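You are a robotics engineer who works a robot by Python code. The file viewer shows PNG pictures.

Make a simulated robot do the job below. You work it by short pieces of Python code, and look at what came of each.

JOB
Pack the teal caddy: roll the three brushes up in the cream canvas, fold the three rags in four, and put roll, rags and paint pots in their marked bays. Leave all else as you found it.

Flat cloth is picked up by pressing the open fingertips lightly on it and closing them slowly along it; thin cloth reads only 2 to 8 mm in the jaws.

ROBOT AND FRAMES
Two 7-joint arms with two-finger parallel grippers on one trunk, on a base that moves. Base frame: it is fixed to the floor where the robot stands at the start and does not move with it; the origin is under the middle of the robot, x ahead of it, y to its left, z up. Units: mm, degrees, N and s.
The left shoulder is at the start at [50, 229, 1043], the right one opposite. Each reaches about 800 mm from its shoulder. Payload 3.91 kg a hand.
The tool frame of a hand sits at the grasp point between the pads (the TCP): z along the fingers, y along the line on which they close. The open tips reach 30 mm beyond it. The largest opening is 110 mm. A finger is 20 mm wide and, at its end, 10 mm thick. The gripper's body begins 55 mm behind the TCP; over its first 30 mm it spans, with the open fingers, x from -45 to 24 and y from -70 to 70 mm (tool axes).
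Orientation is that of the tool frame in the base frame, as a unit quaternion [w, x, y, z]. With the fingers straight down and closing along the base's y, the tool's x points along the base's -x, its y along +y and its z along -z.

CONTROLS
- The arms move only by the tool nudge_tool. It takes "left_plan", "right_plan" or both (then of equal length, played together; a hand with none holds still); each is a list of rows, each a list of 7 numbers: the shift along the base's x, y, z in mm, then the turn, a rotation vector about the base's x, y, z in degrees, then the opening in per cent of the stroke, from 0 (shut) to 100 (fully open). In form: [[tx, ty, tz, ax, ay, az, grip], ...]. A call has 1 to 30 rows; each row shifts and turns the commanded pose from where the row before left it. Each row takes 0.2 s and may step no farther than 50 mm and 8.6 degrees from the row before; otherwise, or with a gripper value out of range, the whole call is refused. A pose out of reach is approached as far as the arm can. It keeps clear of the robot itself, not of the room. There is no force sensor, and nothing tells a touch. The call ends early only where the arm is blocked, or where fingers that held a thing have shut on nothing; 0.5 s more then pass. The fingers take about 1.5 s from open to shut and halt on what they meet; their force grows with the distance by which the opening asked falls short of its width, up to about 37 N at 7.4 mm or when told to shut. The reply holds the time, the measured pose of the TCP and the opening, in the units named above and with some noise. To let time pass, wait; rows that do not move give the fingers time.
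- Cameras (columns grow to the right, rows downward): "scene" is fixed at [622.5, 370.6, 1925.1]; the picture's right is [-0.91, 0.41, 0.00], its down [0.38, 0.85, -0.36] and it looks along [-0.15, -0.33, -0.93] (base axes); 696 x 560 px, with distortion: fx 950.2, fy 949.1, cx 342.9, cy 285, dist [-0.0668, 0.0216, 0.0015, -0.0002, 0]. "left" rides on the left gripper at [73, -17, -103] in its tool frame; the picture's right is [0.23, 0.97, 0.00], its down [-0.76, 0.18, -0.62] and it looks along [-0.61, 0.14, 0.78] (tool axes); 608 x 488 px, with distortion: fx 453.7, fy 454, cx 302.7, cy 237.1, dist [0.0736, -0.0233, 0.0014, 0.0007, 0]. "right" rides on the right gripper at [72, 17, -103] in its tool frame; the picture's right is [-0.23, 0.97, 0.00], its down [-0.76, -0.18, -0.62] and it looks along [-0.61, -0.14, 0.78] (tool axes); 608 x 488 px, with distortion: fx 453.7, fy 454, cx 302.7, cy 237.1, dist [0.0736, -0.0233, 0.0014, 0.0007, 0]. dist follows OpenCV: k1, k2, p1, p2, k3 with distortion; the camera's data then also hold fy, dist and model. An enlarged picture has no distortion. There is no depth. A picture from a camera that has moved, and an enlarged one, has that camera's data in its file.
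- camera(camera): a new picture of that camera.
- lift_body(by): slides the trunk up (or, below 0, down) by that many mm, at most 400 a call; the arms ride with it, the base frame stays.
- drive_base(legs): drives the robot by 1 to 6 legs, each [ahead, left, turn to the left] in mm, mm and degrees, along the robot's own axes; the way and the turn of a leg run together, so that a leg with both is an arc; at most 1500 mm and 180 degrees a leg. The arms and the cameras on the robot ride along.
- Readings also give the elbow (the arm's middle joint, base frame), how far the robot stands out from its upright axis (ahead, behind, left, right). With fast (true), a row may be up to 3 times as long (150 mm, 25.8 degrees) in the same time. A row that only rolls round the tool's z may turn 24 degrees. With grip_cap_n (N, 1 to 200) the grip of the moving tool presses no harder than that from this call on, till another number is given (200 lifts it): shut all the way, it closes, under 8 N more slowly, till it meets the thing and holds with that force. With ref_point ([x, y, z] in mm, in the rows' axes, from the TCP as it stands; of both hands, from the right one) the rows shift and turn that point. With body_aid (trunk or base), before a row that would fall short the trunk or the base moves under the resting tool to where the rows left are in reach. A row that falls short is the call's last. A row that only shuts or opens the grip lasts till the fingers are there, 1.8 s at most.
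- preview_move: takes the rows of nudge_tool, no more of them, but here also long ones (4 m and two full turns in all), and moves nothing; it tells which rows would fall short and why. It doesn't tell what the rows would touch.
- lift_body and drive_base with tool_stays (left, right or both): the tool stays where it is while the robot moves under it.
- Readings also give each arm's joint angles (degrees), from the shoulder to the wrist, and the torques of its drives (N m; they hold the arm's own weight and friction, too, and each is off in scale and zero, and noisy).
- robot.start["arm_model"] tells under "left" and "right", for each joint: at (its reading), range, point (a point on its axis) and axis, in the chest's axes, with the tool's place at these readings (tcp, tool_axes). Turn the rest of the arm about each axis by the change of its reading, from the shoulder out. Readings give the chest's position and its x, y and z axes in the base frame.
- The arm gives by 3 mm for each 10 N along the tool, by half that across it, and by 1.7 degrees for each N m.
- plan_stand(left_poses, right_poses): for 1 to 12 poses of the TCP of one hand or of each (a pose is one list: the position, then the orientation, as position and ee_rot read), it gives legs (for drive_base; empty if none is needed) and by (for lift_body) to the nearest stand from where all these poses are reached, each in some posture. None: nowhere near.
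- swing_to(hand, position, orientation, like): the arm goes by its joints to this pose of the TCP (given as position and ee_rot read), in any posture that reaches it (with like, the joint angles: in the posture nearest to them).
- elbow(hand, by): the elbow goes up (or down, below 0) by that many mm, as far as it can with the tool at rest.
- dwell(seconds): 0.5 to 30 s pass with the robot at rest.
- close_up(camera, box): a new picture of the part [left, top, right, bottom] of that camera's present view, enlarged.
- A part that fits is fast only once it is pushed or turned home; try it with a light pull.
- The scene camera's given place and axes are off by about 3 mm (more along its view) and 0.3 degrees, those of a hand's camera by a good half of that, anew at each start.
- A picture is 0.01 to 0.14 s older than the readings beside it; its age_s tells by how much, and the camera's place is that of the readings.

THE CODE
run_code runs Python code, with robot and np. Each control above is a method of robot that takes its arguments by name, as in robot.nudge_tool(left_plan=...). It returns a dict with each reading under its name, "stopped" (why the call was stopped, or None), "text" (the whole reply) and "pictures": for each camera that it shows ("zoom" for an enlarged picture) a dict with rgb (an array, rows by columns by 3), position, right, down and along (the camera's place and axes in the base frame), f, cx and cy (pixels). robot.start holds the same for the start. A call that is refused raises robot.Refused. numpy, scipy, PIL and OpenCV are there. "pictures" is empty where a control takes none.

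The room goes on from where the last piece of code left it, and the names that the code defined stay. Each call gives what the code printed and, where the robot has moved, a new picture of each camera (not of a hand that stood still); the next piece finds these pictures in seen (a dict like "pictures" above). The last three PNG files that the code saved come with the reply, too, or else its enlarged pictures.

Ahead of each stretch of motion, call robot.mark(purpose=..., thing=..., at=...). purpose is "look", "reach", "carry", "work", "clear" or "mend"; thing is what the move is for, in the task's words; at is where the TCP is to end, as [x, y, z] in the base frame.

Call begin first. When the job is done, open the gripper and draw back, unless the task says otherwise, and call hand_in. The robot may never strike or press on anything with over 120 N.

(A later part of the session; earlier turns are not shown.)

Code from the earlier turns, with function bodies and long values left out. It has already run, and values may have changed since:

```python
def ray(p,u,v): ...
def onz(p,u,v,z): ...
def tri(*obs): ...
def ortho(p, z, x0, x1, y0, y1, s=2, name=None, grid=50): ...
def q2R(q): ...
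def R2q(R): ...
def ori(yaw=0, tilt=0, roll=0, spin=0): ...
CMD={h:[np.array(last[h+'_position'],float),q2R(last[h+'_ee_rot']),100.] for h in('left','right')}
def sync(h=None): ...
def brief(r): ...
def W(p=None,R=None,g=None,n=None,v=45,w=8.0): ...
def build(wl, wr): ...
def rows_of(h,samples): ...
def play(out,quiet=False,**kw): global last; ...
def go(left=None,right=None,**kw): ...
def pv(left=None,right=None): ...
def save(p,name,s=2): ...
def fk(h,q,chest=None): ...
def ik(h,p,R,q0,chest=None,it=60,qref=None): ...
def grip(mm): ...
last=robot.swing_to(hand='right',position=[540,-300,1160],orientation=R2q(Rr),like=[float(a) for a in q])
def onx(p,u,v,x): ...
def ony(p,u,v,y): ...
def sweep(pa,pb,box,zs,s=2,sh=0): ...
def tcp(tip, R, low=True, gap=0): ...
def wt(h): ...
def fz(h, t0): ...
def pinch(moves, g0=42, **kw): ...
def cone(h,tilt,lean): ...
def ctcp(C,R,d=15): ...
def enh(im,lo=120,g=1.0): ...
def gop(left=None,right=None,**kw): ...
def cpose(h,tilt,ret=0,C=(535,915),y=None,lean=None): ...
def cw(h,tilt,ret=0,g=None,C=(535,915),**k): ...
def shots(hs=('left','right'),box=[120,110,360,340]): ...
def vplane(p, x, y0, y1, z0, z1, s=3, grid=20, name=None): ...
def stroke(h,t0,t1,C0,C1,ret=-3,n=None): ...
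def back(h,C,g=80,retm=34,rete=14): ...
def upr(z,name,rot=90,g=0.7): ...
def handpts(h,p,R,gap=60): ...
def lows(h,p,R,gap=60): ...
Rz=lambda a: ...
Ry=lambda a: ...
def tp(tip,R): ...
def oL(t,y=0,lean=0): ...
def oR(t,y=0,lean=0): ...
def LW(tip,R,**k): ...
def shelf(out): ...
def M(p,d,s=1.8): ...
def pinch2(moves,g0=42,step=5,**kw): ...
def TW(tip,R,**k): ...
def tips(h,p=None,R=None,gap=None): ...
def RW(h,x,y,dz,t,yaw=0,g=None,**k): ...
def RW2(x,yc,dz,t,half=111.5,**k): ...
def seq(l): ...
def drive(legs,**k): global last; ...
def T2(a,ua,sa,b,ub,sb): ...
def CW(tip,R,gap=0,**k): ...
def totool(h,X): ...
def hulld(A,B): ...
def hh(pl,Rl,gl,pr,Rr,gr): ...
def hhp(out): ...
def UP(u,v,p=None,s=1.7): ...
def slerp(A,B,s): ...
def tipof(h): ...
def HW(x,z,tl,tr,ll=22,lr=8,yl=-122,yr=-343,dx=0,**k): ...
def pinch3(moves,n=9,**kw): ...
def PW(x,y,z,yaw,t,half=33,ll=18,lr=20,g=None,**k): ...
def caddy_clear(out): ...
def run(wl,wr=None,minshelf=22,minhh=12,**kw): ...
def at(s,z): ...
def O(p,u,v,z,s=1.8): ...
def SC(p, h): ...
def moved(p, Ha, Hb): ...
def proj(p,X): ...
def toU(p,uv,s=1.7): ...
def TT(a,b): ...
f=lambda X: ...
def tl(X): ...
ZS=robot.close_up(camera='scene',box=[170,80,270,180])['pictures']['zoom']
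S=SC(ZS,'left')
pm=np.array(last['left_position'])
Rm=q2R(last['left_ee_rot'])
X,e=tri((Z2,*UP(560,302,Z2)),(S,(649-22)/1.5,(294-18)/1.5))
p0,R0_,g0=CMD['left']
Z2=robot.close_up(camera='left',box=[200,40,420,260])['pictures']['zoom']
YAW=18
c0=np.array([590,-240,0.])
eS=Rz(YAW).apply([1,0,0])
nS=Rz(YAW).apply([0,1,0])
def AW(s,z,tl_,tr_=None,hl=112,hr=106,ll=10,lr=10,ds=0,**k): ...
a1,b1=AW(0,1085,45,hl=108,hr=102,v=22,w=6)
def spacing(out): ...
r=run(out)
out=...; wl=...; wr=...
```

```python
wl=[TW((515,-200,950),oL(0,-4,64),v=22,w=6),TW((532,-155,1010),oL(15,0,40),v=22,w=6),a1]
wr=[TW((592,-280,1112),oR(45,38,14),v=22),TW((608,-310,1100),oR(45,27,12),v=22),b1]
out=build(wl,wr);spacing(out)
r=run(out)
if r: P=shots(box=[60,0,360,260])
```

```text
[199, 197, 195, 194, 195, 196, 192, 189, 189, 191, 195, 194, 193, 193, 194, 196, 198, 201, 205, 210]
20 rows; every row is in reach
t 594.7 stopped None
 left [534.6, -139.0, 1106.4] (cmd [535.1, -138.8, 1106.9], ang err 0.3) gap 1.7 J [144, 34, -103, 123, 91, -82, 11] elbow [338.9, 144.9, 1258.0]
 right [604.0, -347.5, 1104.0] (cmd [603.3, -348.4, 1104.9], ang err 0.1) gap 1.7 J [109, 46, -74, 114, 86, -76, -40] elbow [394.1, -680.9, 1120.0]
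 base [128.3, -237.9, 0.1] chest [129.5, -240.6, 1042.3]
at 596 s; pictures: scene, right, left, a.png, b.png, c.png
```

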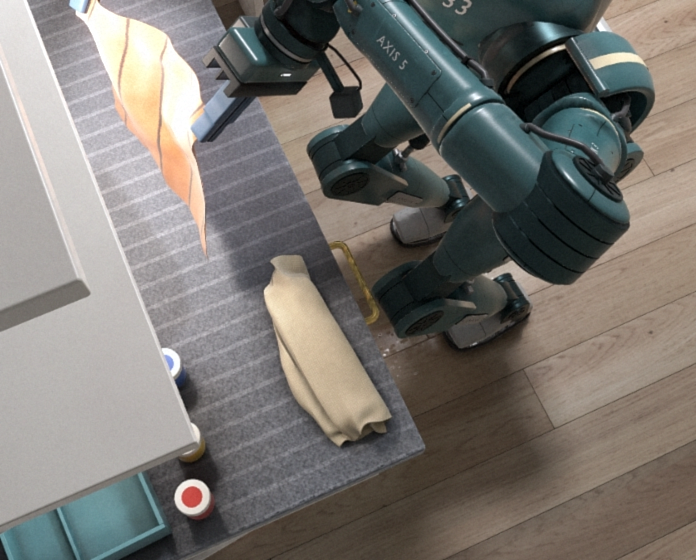

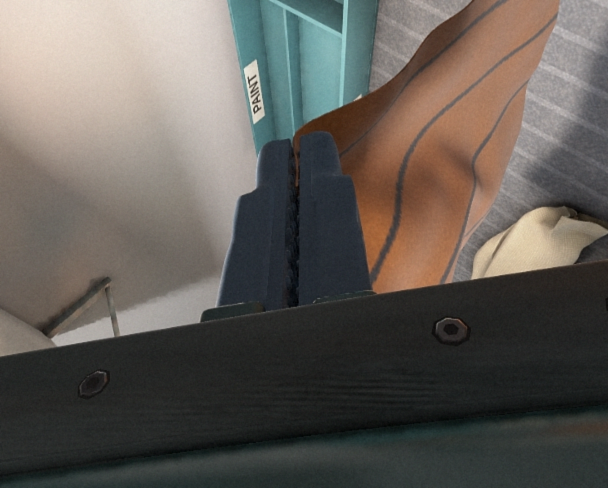

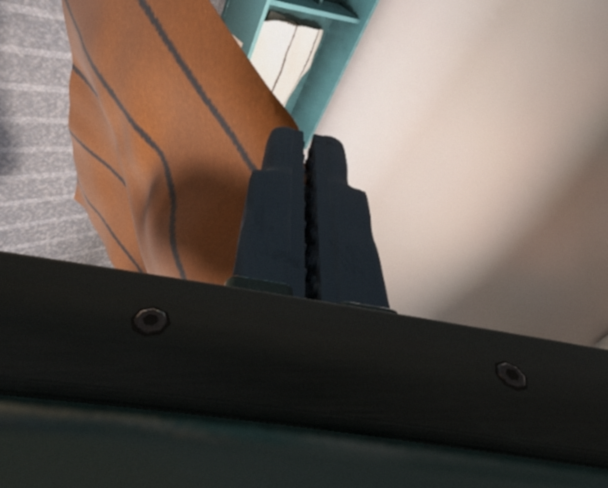

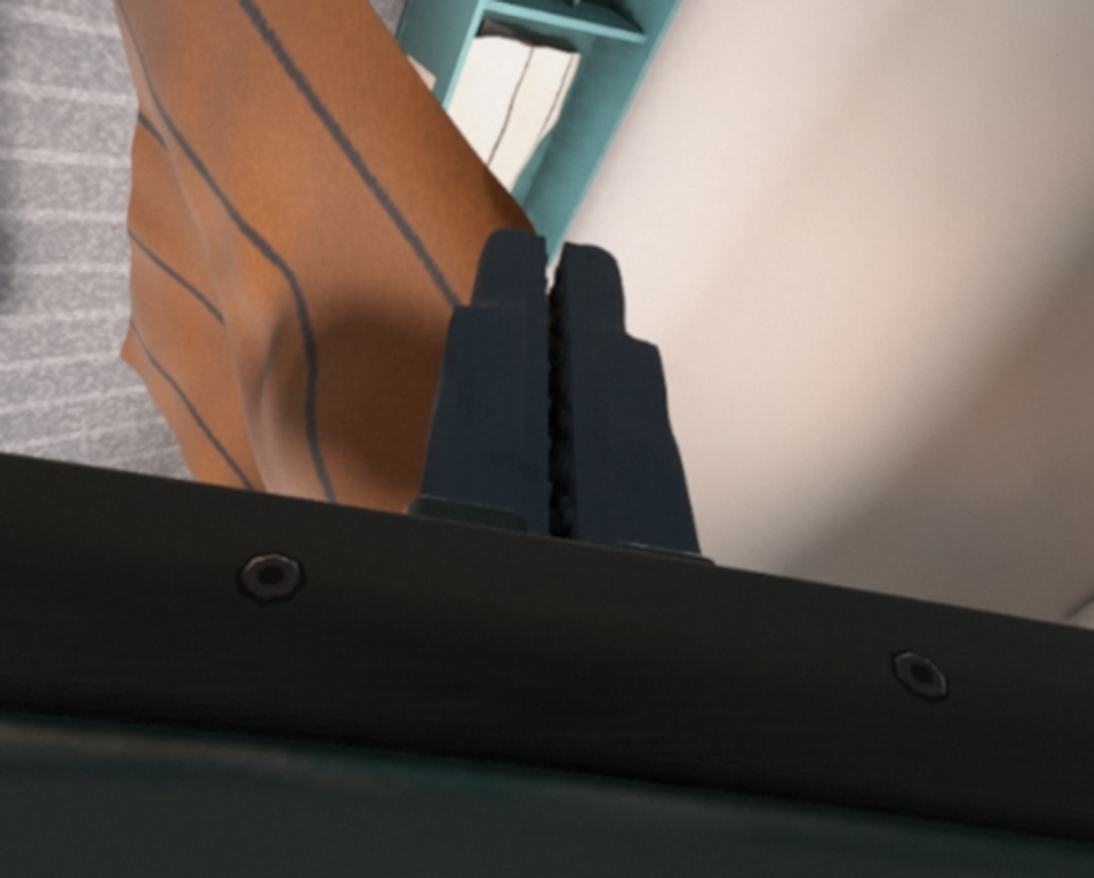

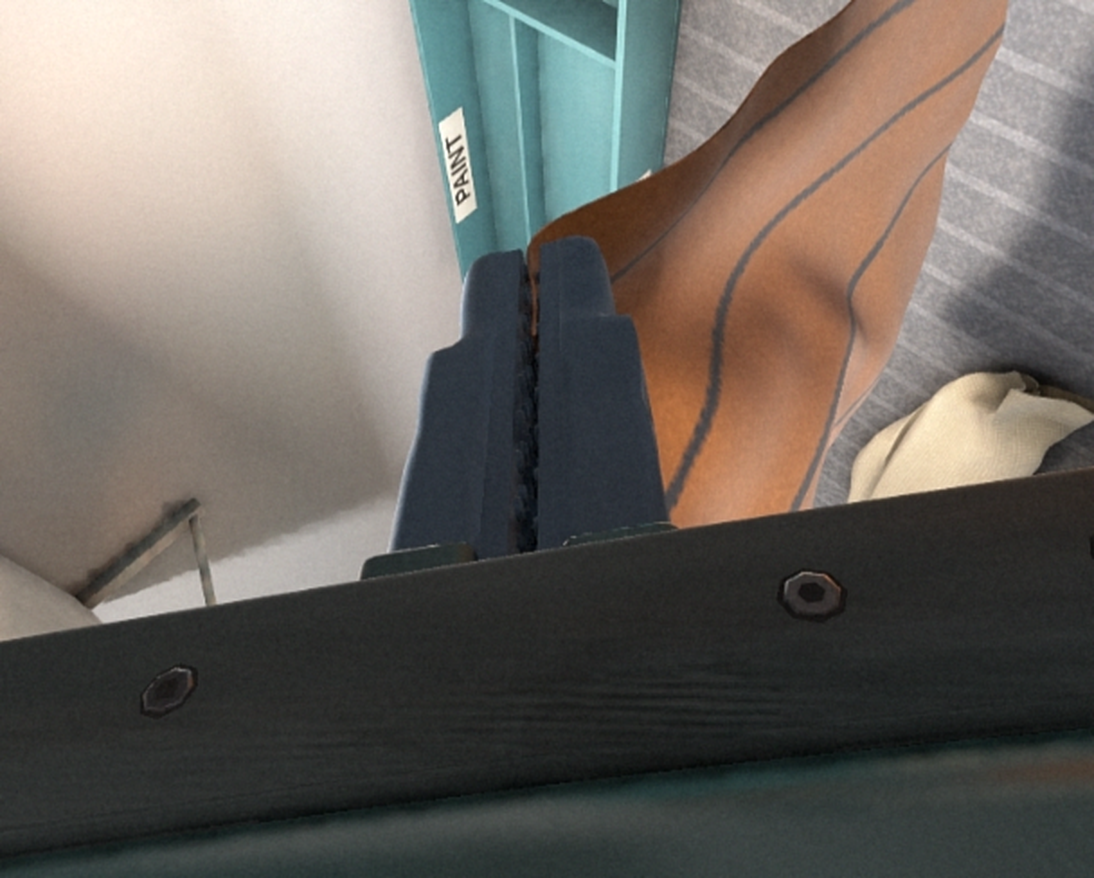

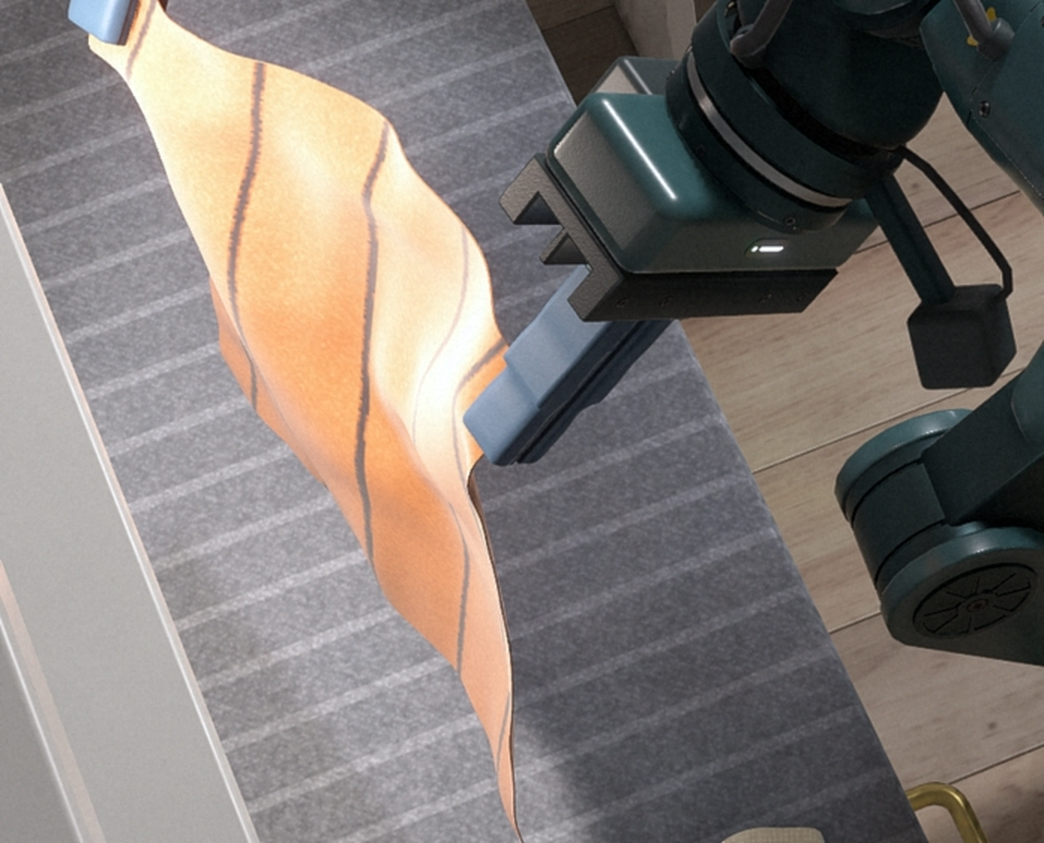

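```python
K=dict(hl=113,hr=107,ll=7,lr=7)
lay=[AW(50,1072,54,v=18,**K),AW(92,1058,60,v=14,**K),AW(88,1050,59,n=2,**K),AW(55,1017,52,v=16,**K),AW(-5,958,38,v=20,**K),AW(-58,905,22,v=20,**K)]
fold=[AW(-25,893,8,v=16,**K),AW(10,855,-6,v=16,**K),AW(26,812,-15,v=14,**K)]
out=build(*seq(lay+fold));shelf(out);hhp(out);r=pv(out)
```

```text
left shelf clearance 89
right shelf clearance 49
hand-hand (147, 'body', 'body', 0)
31 rows; every row is in reach
at 596 s; pictures: scene
```

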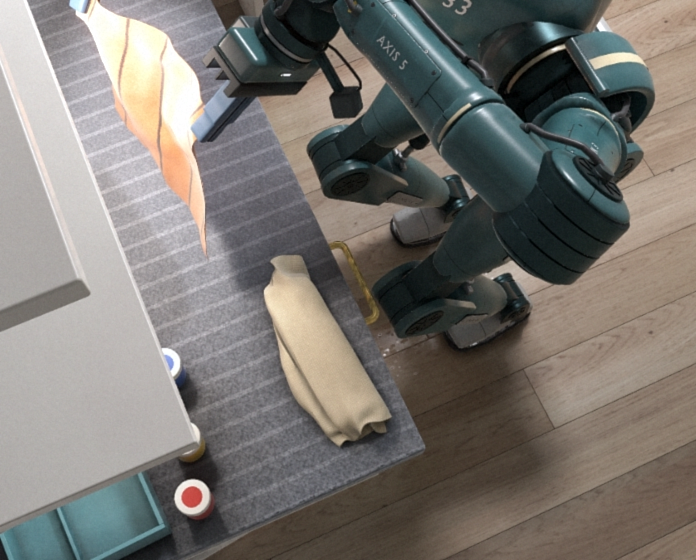

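```python
robot.mark(purpose='work',thing='orange rag (first fold)',at=[490,-150,933])
lay=[AW(50,1072,54,v=16,**K),AW(85,1060,59,v=12,**K),AW(92,1056,60,n=2,**K),AW(88,1050,59,n=2,**K),AW(55,1017,52,v=14,**K),AW(-5,958,38,v=20,**K),AW(-58,905,22,v=20,**K)]
r=run(*seq(lay))
if r: P=shots(box=[60,60,340,300])
```

```text
24 rows; every row is in reach
t 600.9 stopped None
 left [487.8, -151.2, 932.9] (cmd [488.2, -150.4, 933.6], ang err 0.3) gap 1.7 J [126, 32, -110, 133, 90, -73, 26] elbow [402.9, 136.1, 1198.1]
 right [559.0, -365.7, 930.6] (cmd [558.4, -366.6, 931.6], ang err 0.3) gap 1.7 J [97, 49, -86, 122, 86, -78, -35] elbow [396.9, -690.1, 1071.0]
 base [128.3, -237.9, 0.1] chest [129.6, -240.7, 1041.8]
at 601 s; pictures: scene, right, left, a.png, b.png, c.png
```

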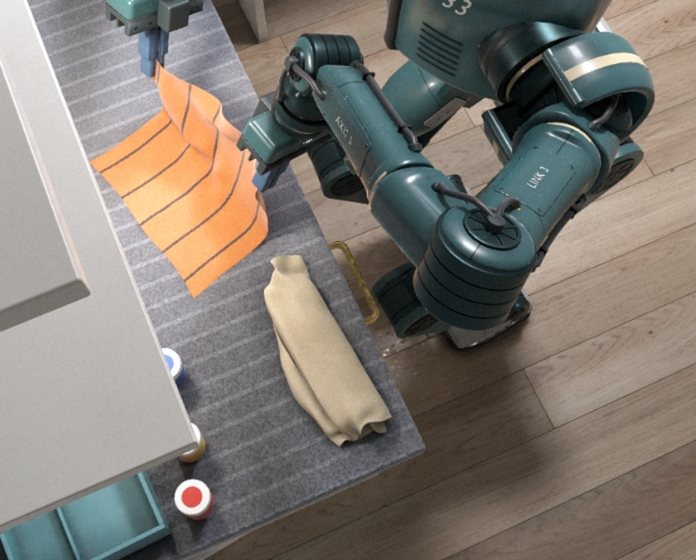

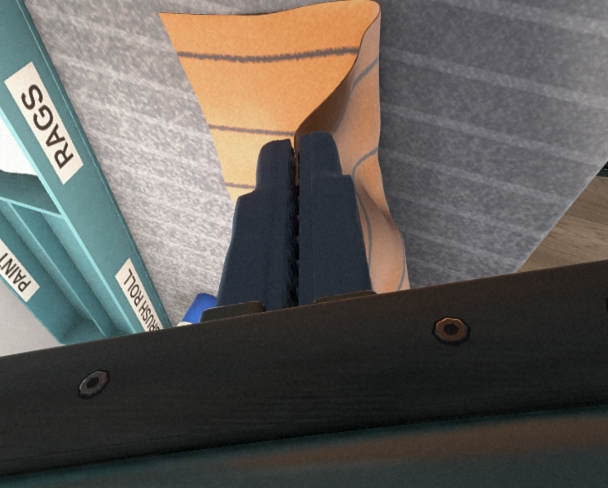

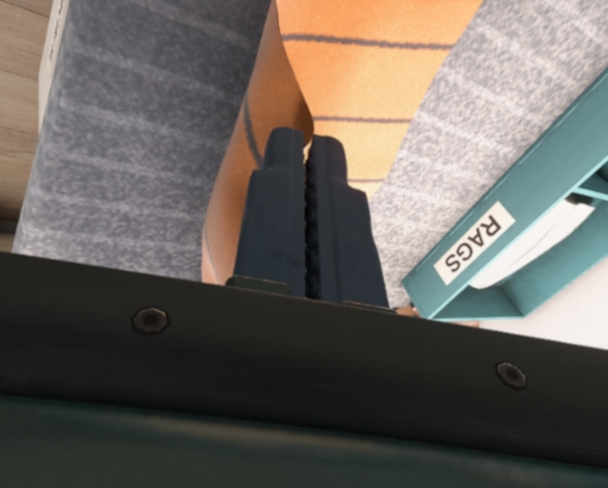

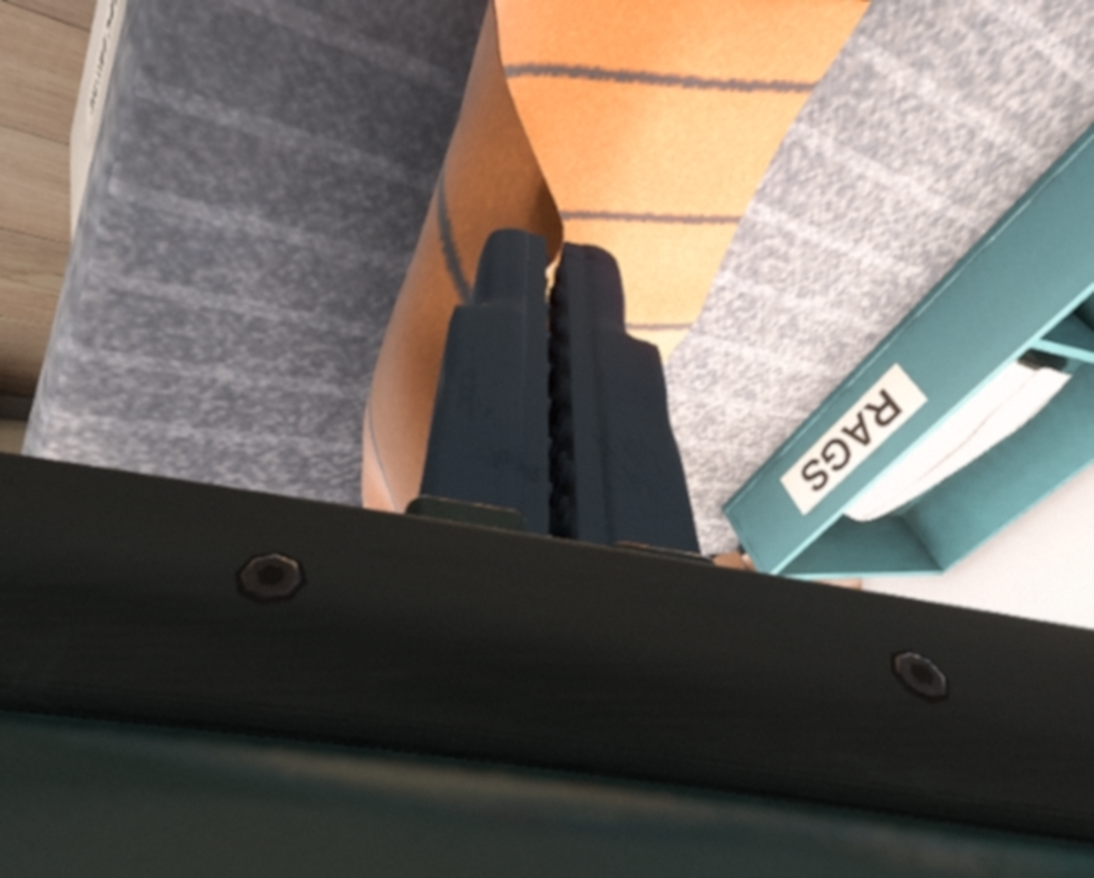

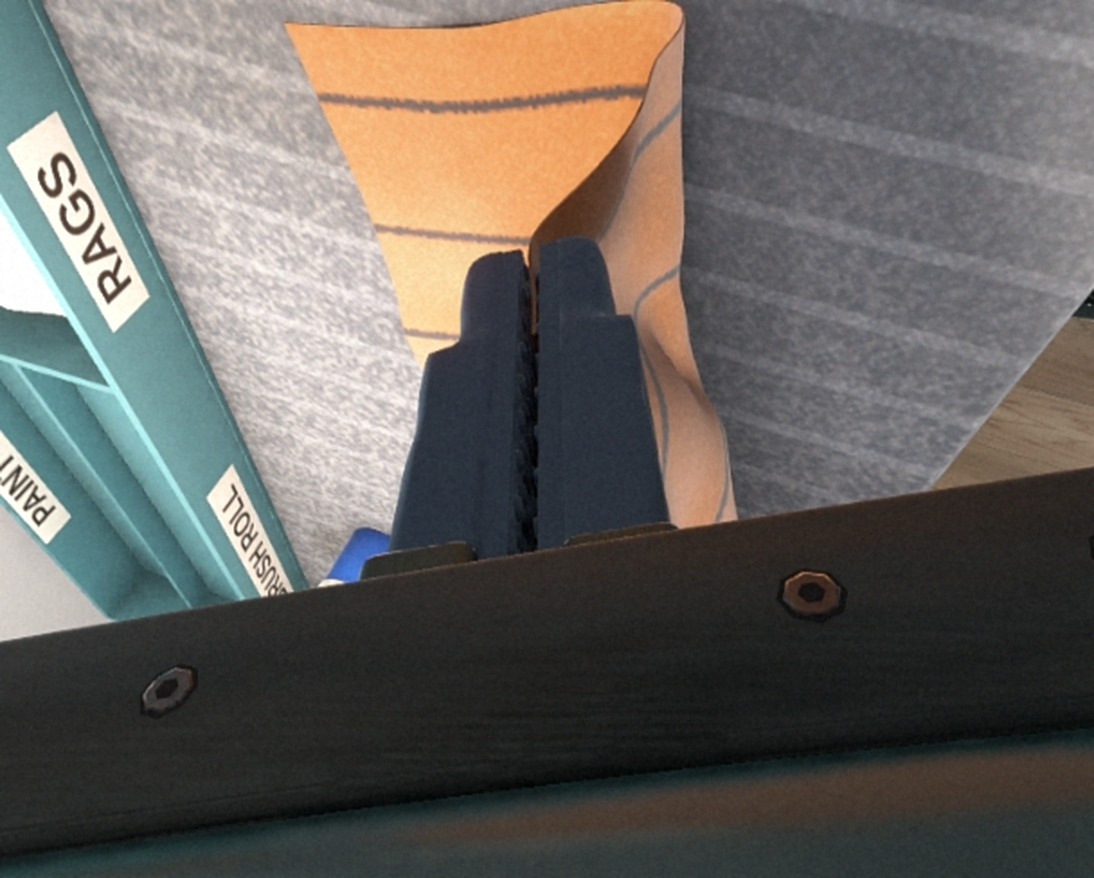

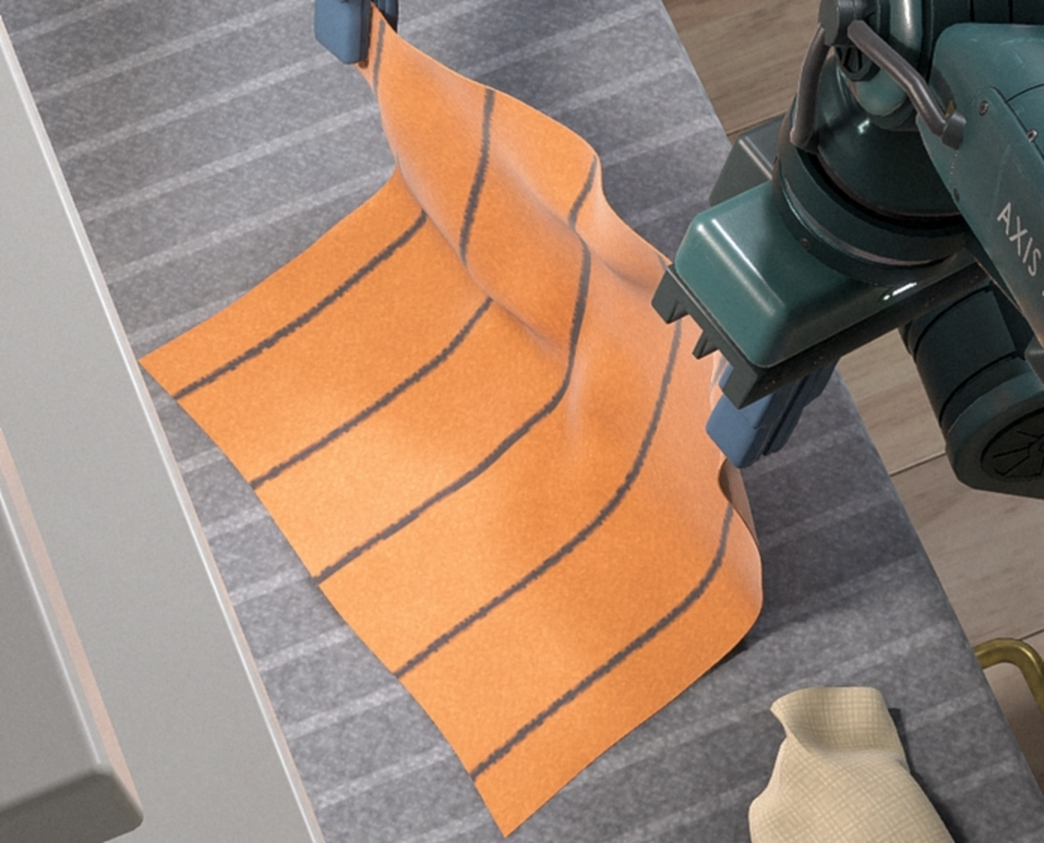

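```python
Cl=O(SC(P['z'],'left'),505,837,802,1.5);Dr=O(SC(P['z'],'right'),138,360,800,1.5);Dr2=O(P['right'],285,22,800)
print(Cl,Dr,Dr2,np.linalg.norm(O(P['z'],505,837,801,1.5)-O(P['z'],138,360,801,1.5)))
sn=lambda X:(round(float((X-c0)@eS),1),round(float((X-c0)@nS),1))
print('left far',sn(Cl),'right far',sn(Dr),sn(Dr2))
print('left side',sn(O(SC(P['z'],'left'),700,682,802,1.5)),'right side',sn(O(SC(P['z'],'right'),370,200,800,1.5)),sn(O(P['right'],560,10,800)))
print('far mid',sn(O(SC(P['z'],'left'),315,582,802,1.5)),sn(O(P['left'],740,220,802)),sn(O(P['right'],405,333,800)))
print(sn(tipof('left')),sn(tipof('right')))
```

```text
[624.76823502 -89.38149009 802.        ] [ 687.53433877 -332.51734259  800.        ] [ 687.1687135  -334.03478613  800.        ] 247.46154209253447
left far (79.6, 132.5) right far (64.2, -118.1) (63.4, -119.5)
left side (-12.3, 133.0) right side (-45.7, -114.5) (-25.6, -115.1)
far mid (68.8, 5.6) (71.2, 56.9) (71.6, 3.7)
(-58.0, 113.0) (-58.0, -107.0)
at 601 s; pictures: none, as the robot has not moved
```

```python
robot.mark(purpose='work',thing='orange rag (first fold)',at=[600,-108,840])
K=dict(hl=123,hr=-(-105),ll=7,lr=7)
fold=[AW(-25,895,8,ds=4,v=15,hl=120,hr=106,ll=7,lr=7),AW(8,864,-6,ds=8,v=15,**K),AW(28,830,-14,ds=9.5,v=14,**K),AW(34,811,-16,ds=9.5,v=10,**K)]
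r=run(*seq(fold))
if r: P=shots(box=[60,60,340,300])
```

```text
15 rows; every row is in reach
t 604.9 stopped None
 left [599.6, -104.0, 839.9] (cmd [600.0, -103.6, 840.6], ang err 0.2) gap 1.7 J [101, 35, -110, 88, 118, -76, -24] elbow [441.1, 149.0, 1085.9]
 right [654.5, -332.2, 838.1] (cmd [654.7, -333.2, 838.6], ang err 0.3) gap 1.7 J [89, 16, -93, 60, 104, -98, -62] elbow [484.1, -534.1, 1036.1]
 base [128.3, -237.9, 0.1] chest [129.5, -240.7, 1042.0]
at 605 s; pictures: scene, right, left, a.png, b.png, c.png
```

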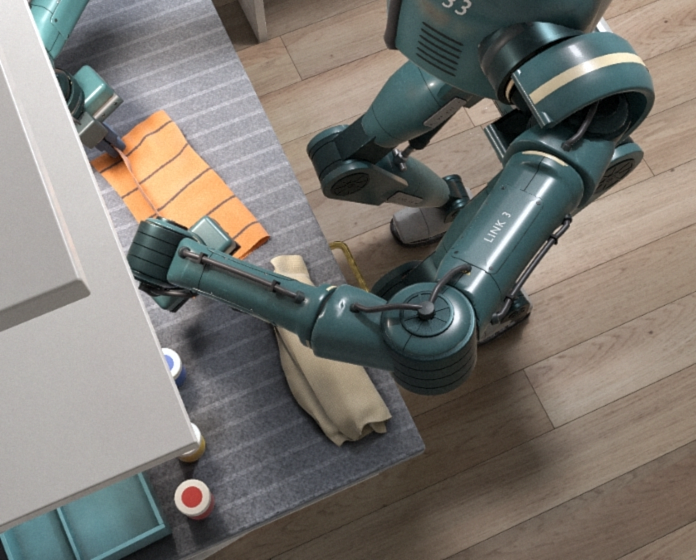

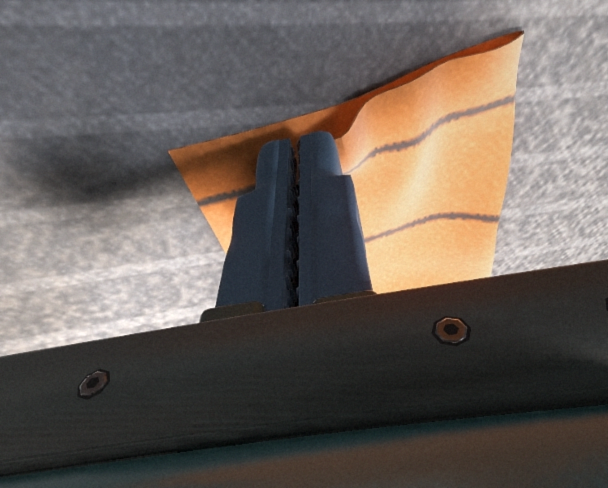

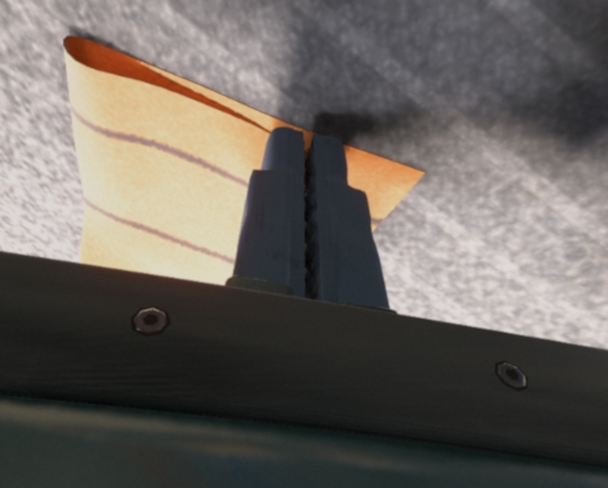

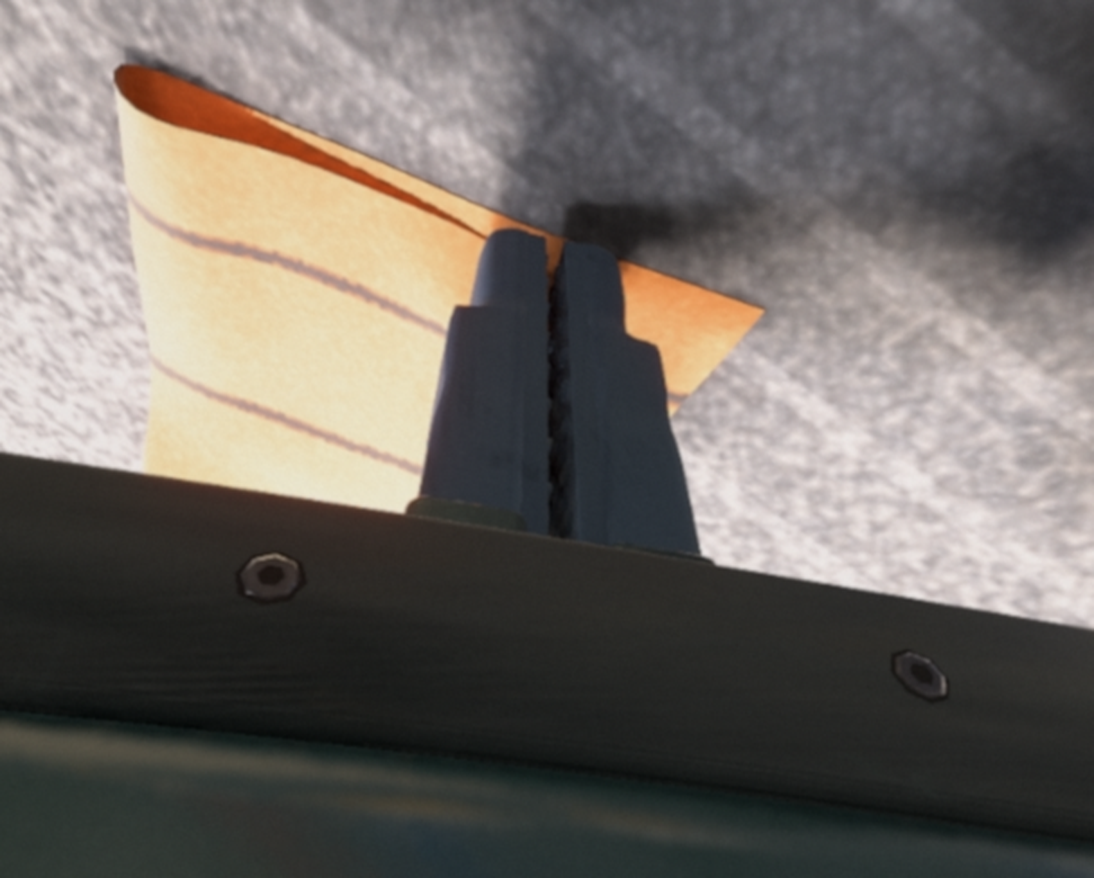

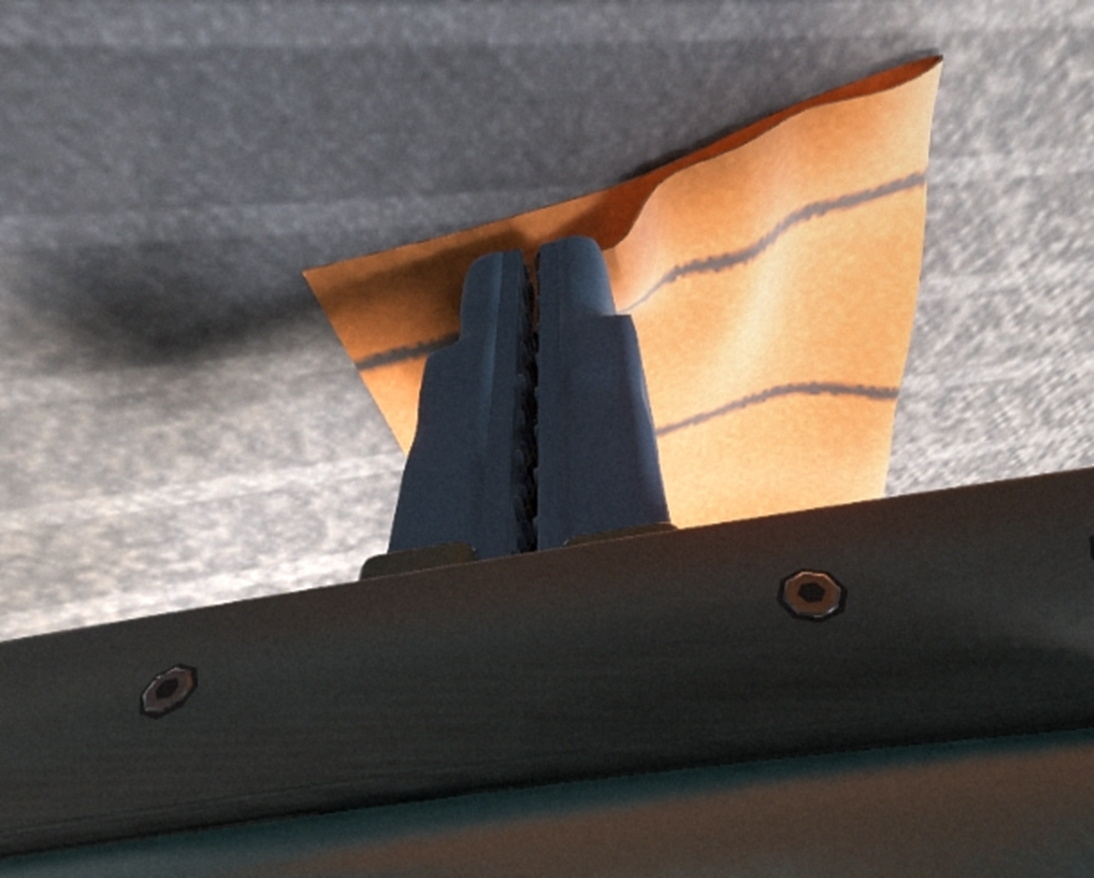

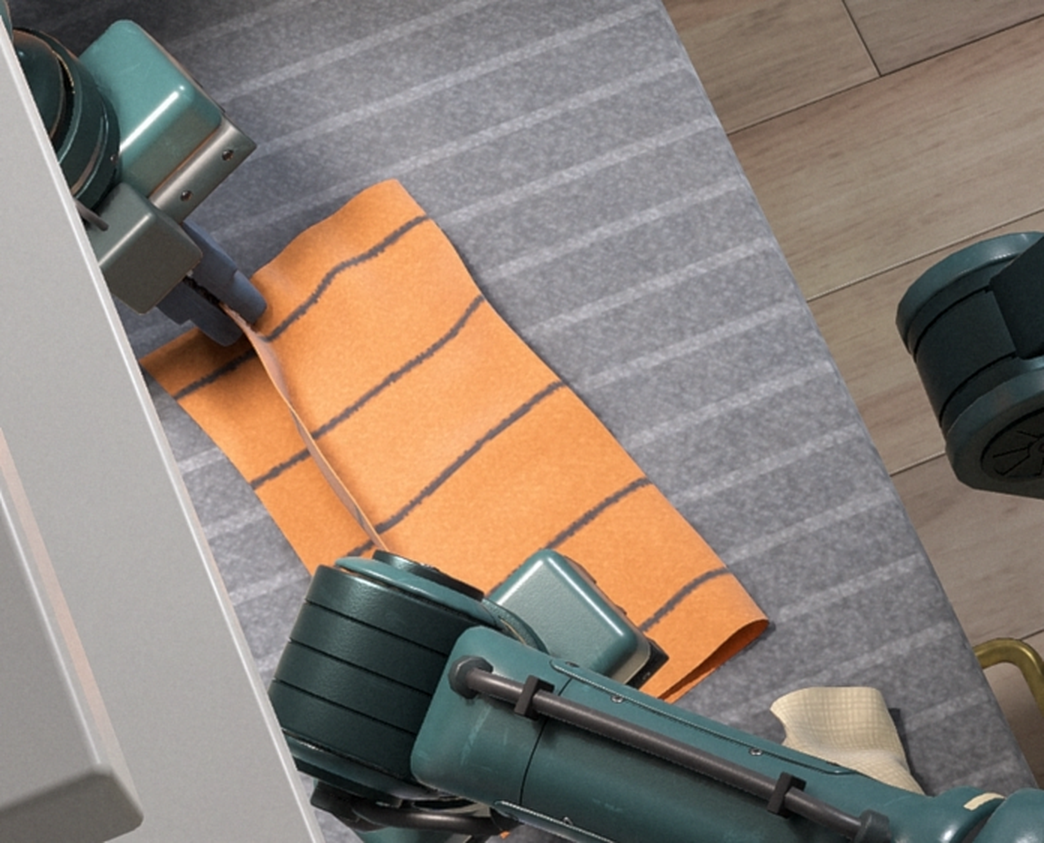

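```python
robot.mark(purpose='clear',thing='orange rag',at=[640,-170,900])
K=dict(hl=123,hr=105,ll=7,lr=7)
rel=[AW(34,811,-16,ds=9.5,g=grip(16),n=2,**K),AW(42,824,-16,ds=9.5,g=grip(20),n=2,**K),AW(48,855,-10,ds=9.5,g=grip(30),n=2,**K)]
wl,wr=seq(rel)
wl+=[TW((625,-160,880),oL(0,-25,14),g=grip(50),v=30),TW((636,-205,875),oL(0,-72,17),g=grip(58),v=30)]
wr+=[TW((610,-320,880),oR(0,-25,14),g=grip(50),v=30),TW((555,-255,875),oR(0,-72,18),g=grip(58),v=30)]
out=build(wl,wr);shelf(out);hhp(out)
r=run(out)
if r: P=shots(box=[60,60,340,300])
```

```text
left shelf clearance 89
right shelf clearance 94
hand-hand (52, 'body', 'body', 16)
18 rows; every row is in reach
t 609.5 stopped None
 left [643.7, -202.2, 903.5] (cmd [644.3, -202.3, 903.7], ang err 0.2) gap 56.4 J [98, 11, -97, 60, 116, -96, -112] elbow [484.9, 26.9, 1084.8]
 right [546.9, -256.9, 903.6] (cmd [546.2, -257.9, 903.5], ang err 0.2) gap 58.8 J [101, 24, -94, 113, 82, -81, 73] elbow [467.0, -575.0, 1099.1]
 base [128.3, -237.9, 0.1] chest [129.5, -240.7, 1042.7]
at 610 s; pictures: scene, right, left, a.png, b.png, c.png
```

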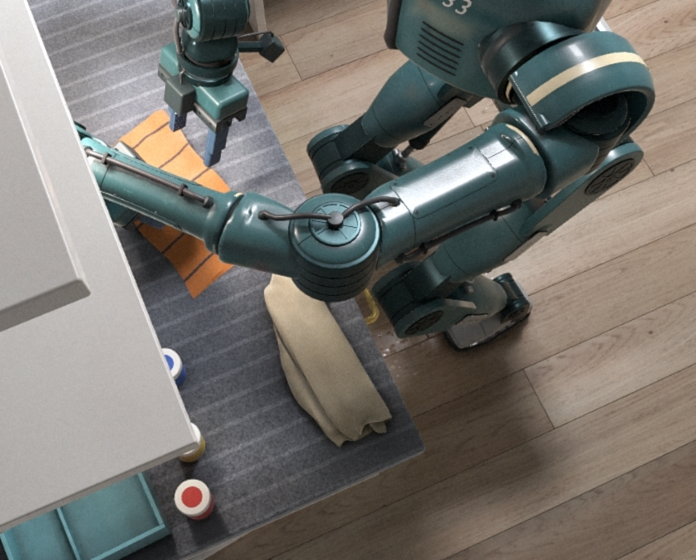

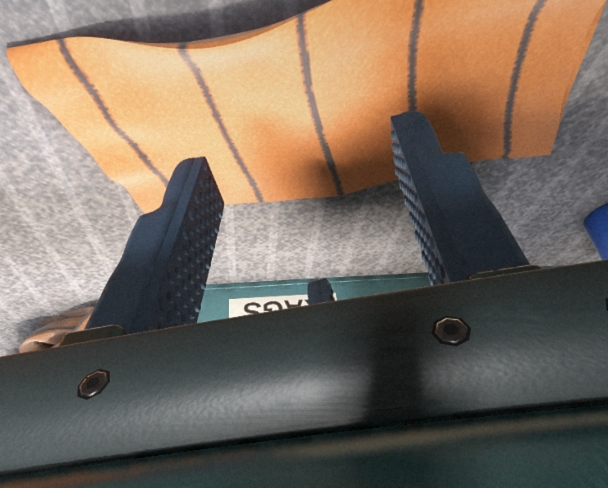

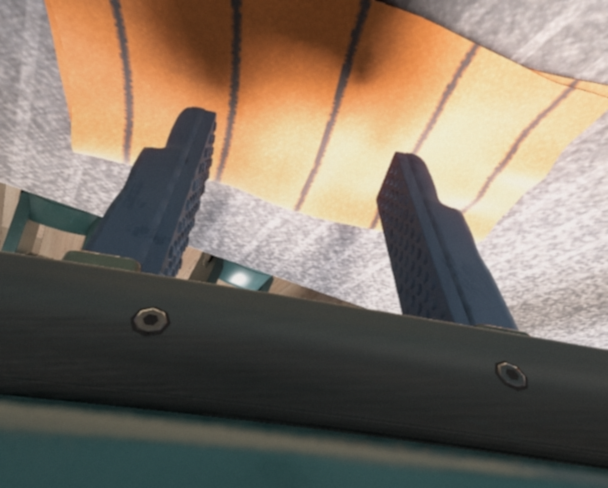

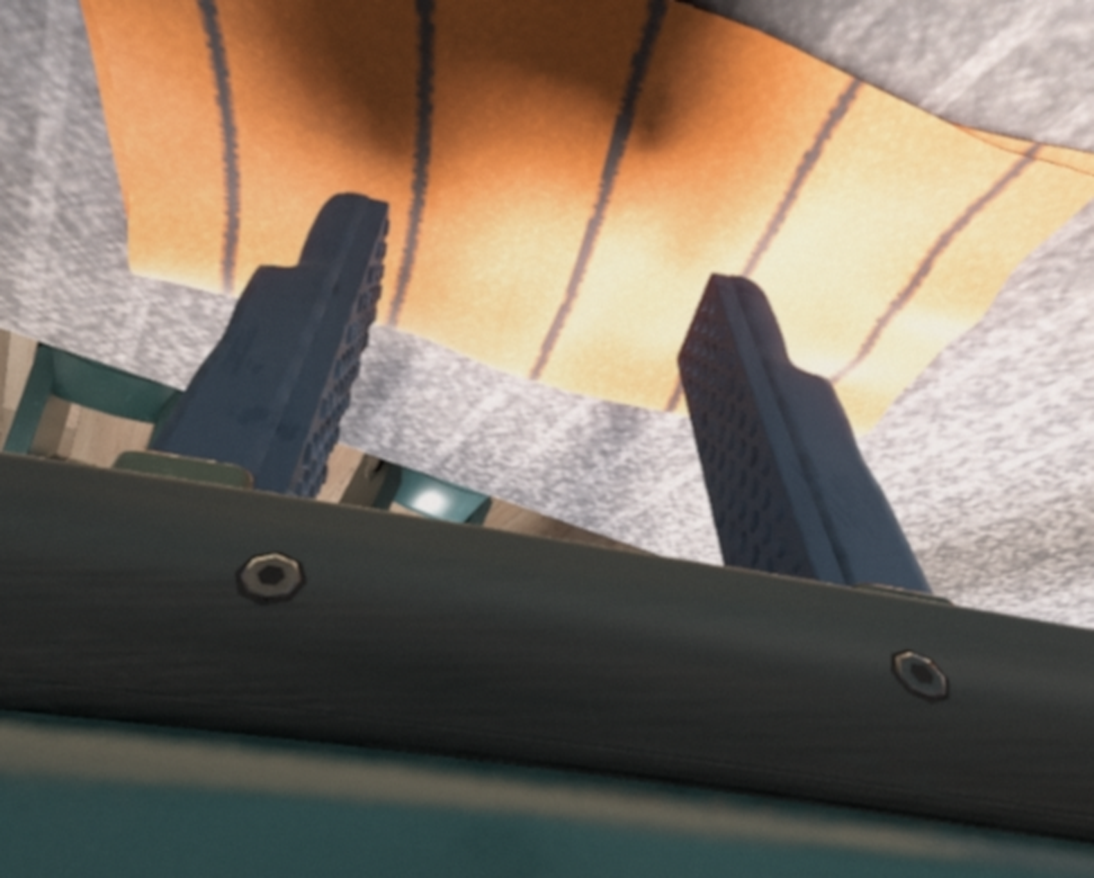

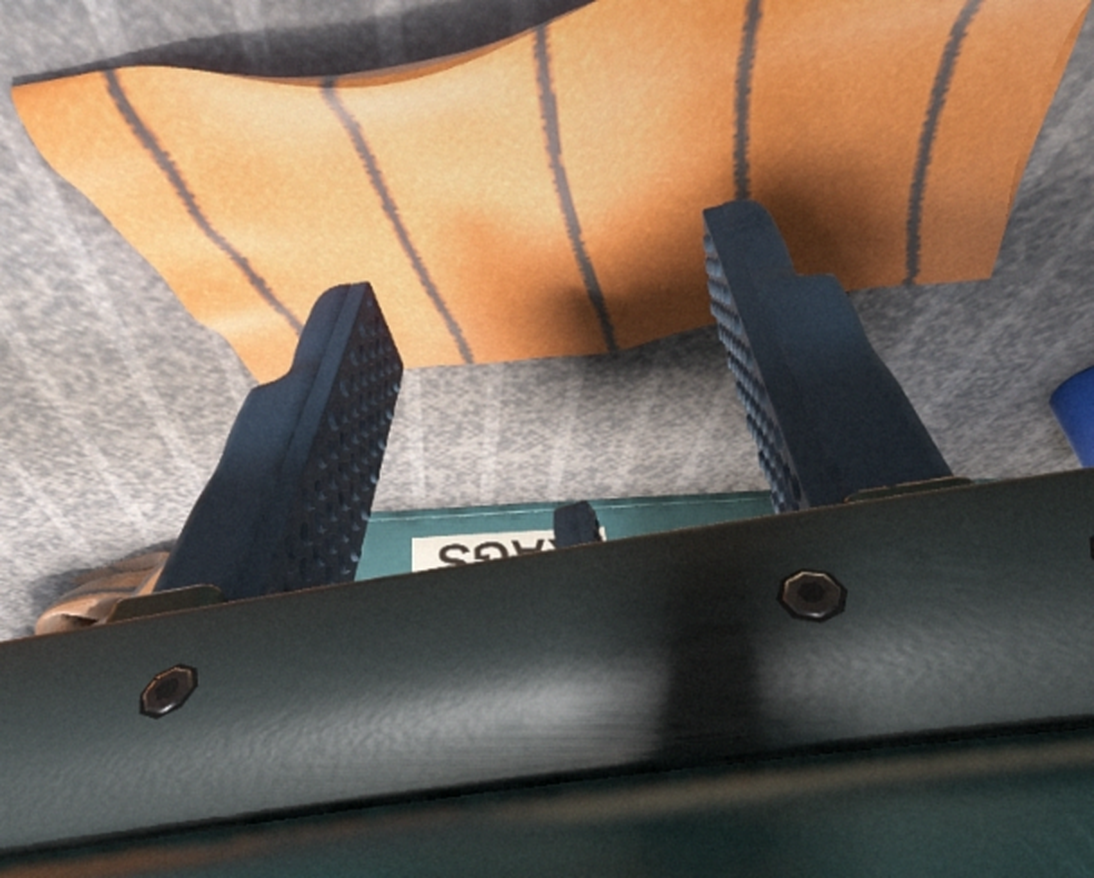

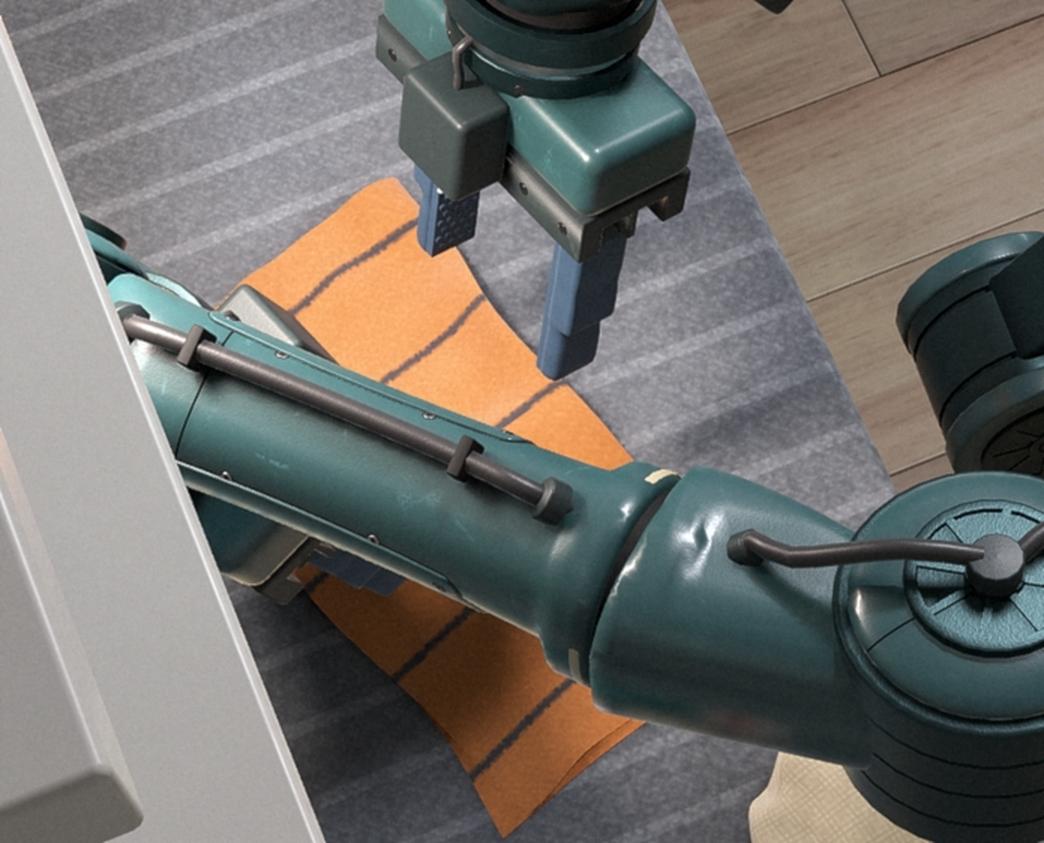

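```python
ZS=robot.close_up(camera='scene',box=[130,210,240,310])['pictures']['zoom'];upr(ZS,'a.png',0,0.6)
ZR=robot.close_up(camera='right',box=[215,150,405,230])['pictures']['zoom'];upr(ZR,'b.png',0,0.8)
ZL=robot.close_up(camera='left',box=[370,0,608,130])['pictures']['zoom'];upr(ZL,'c.png',0,1.0)
```

```text
at 610 s; pictures: a.png, b.png, c.png
```

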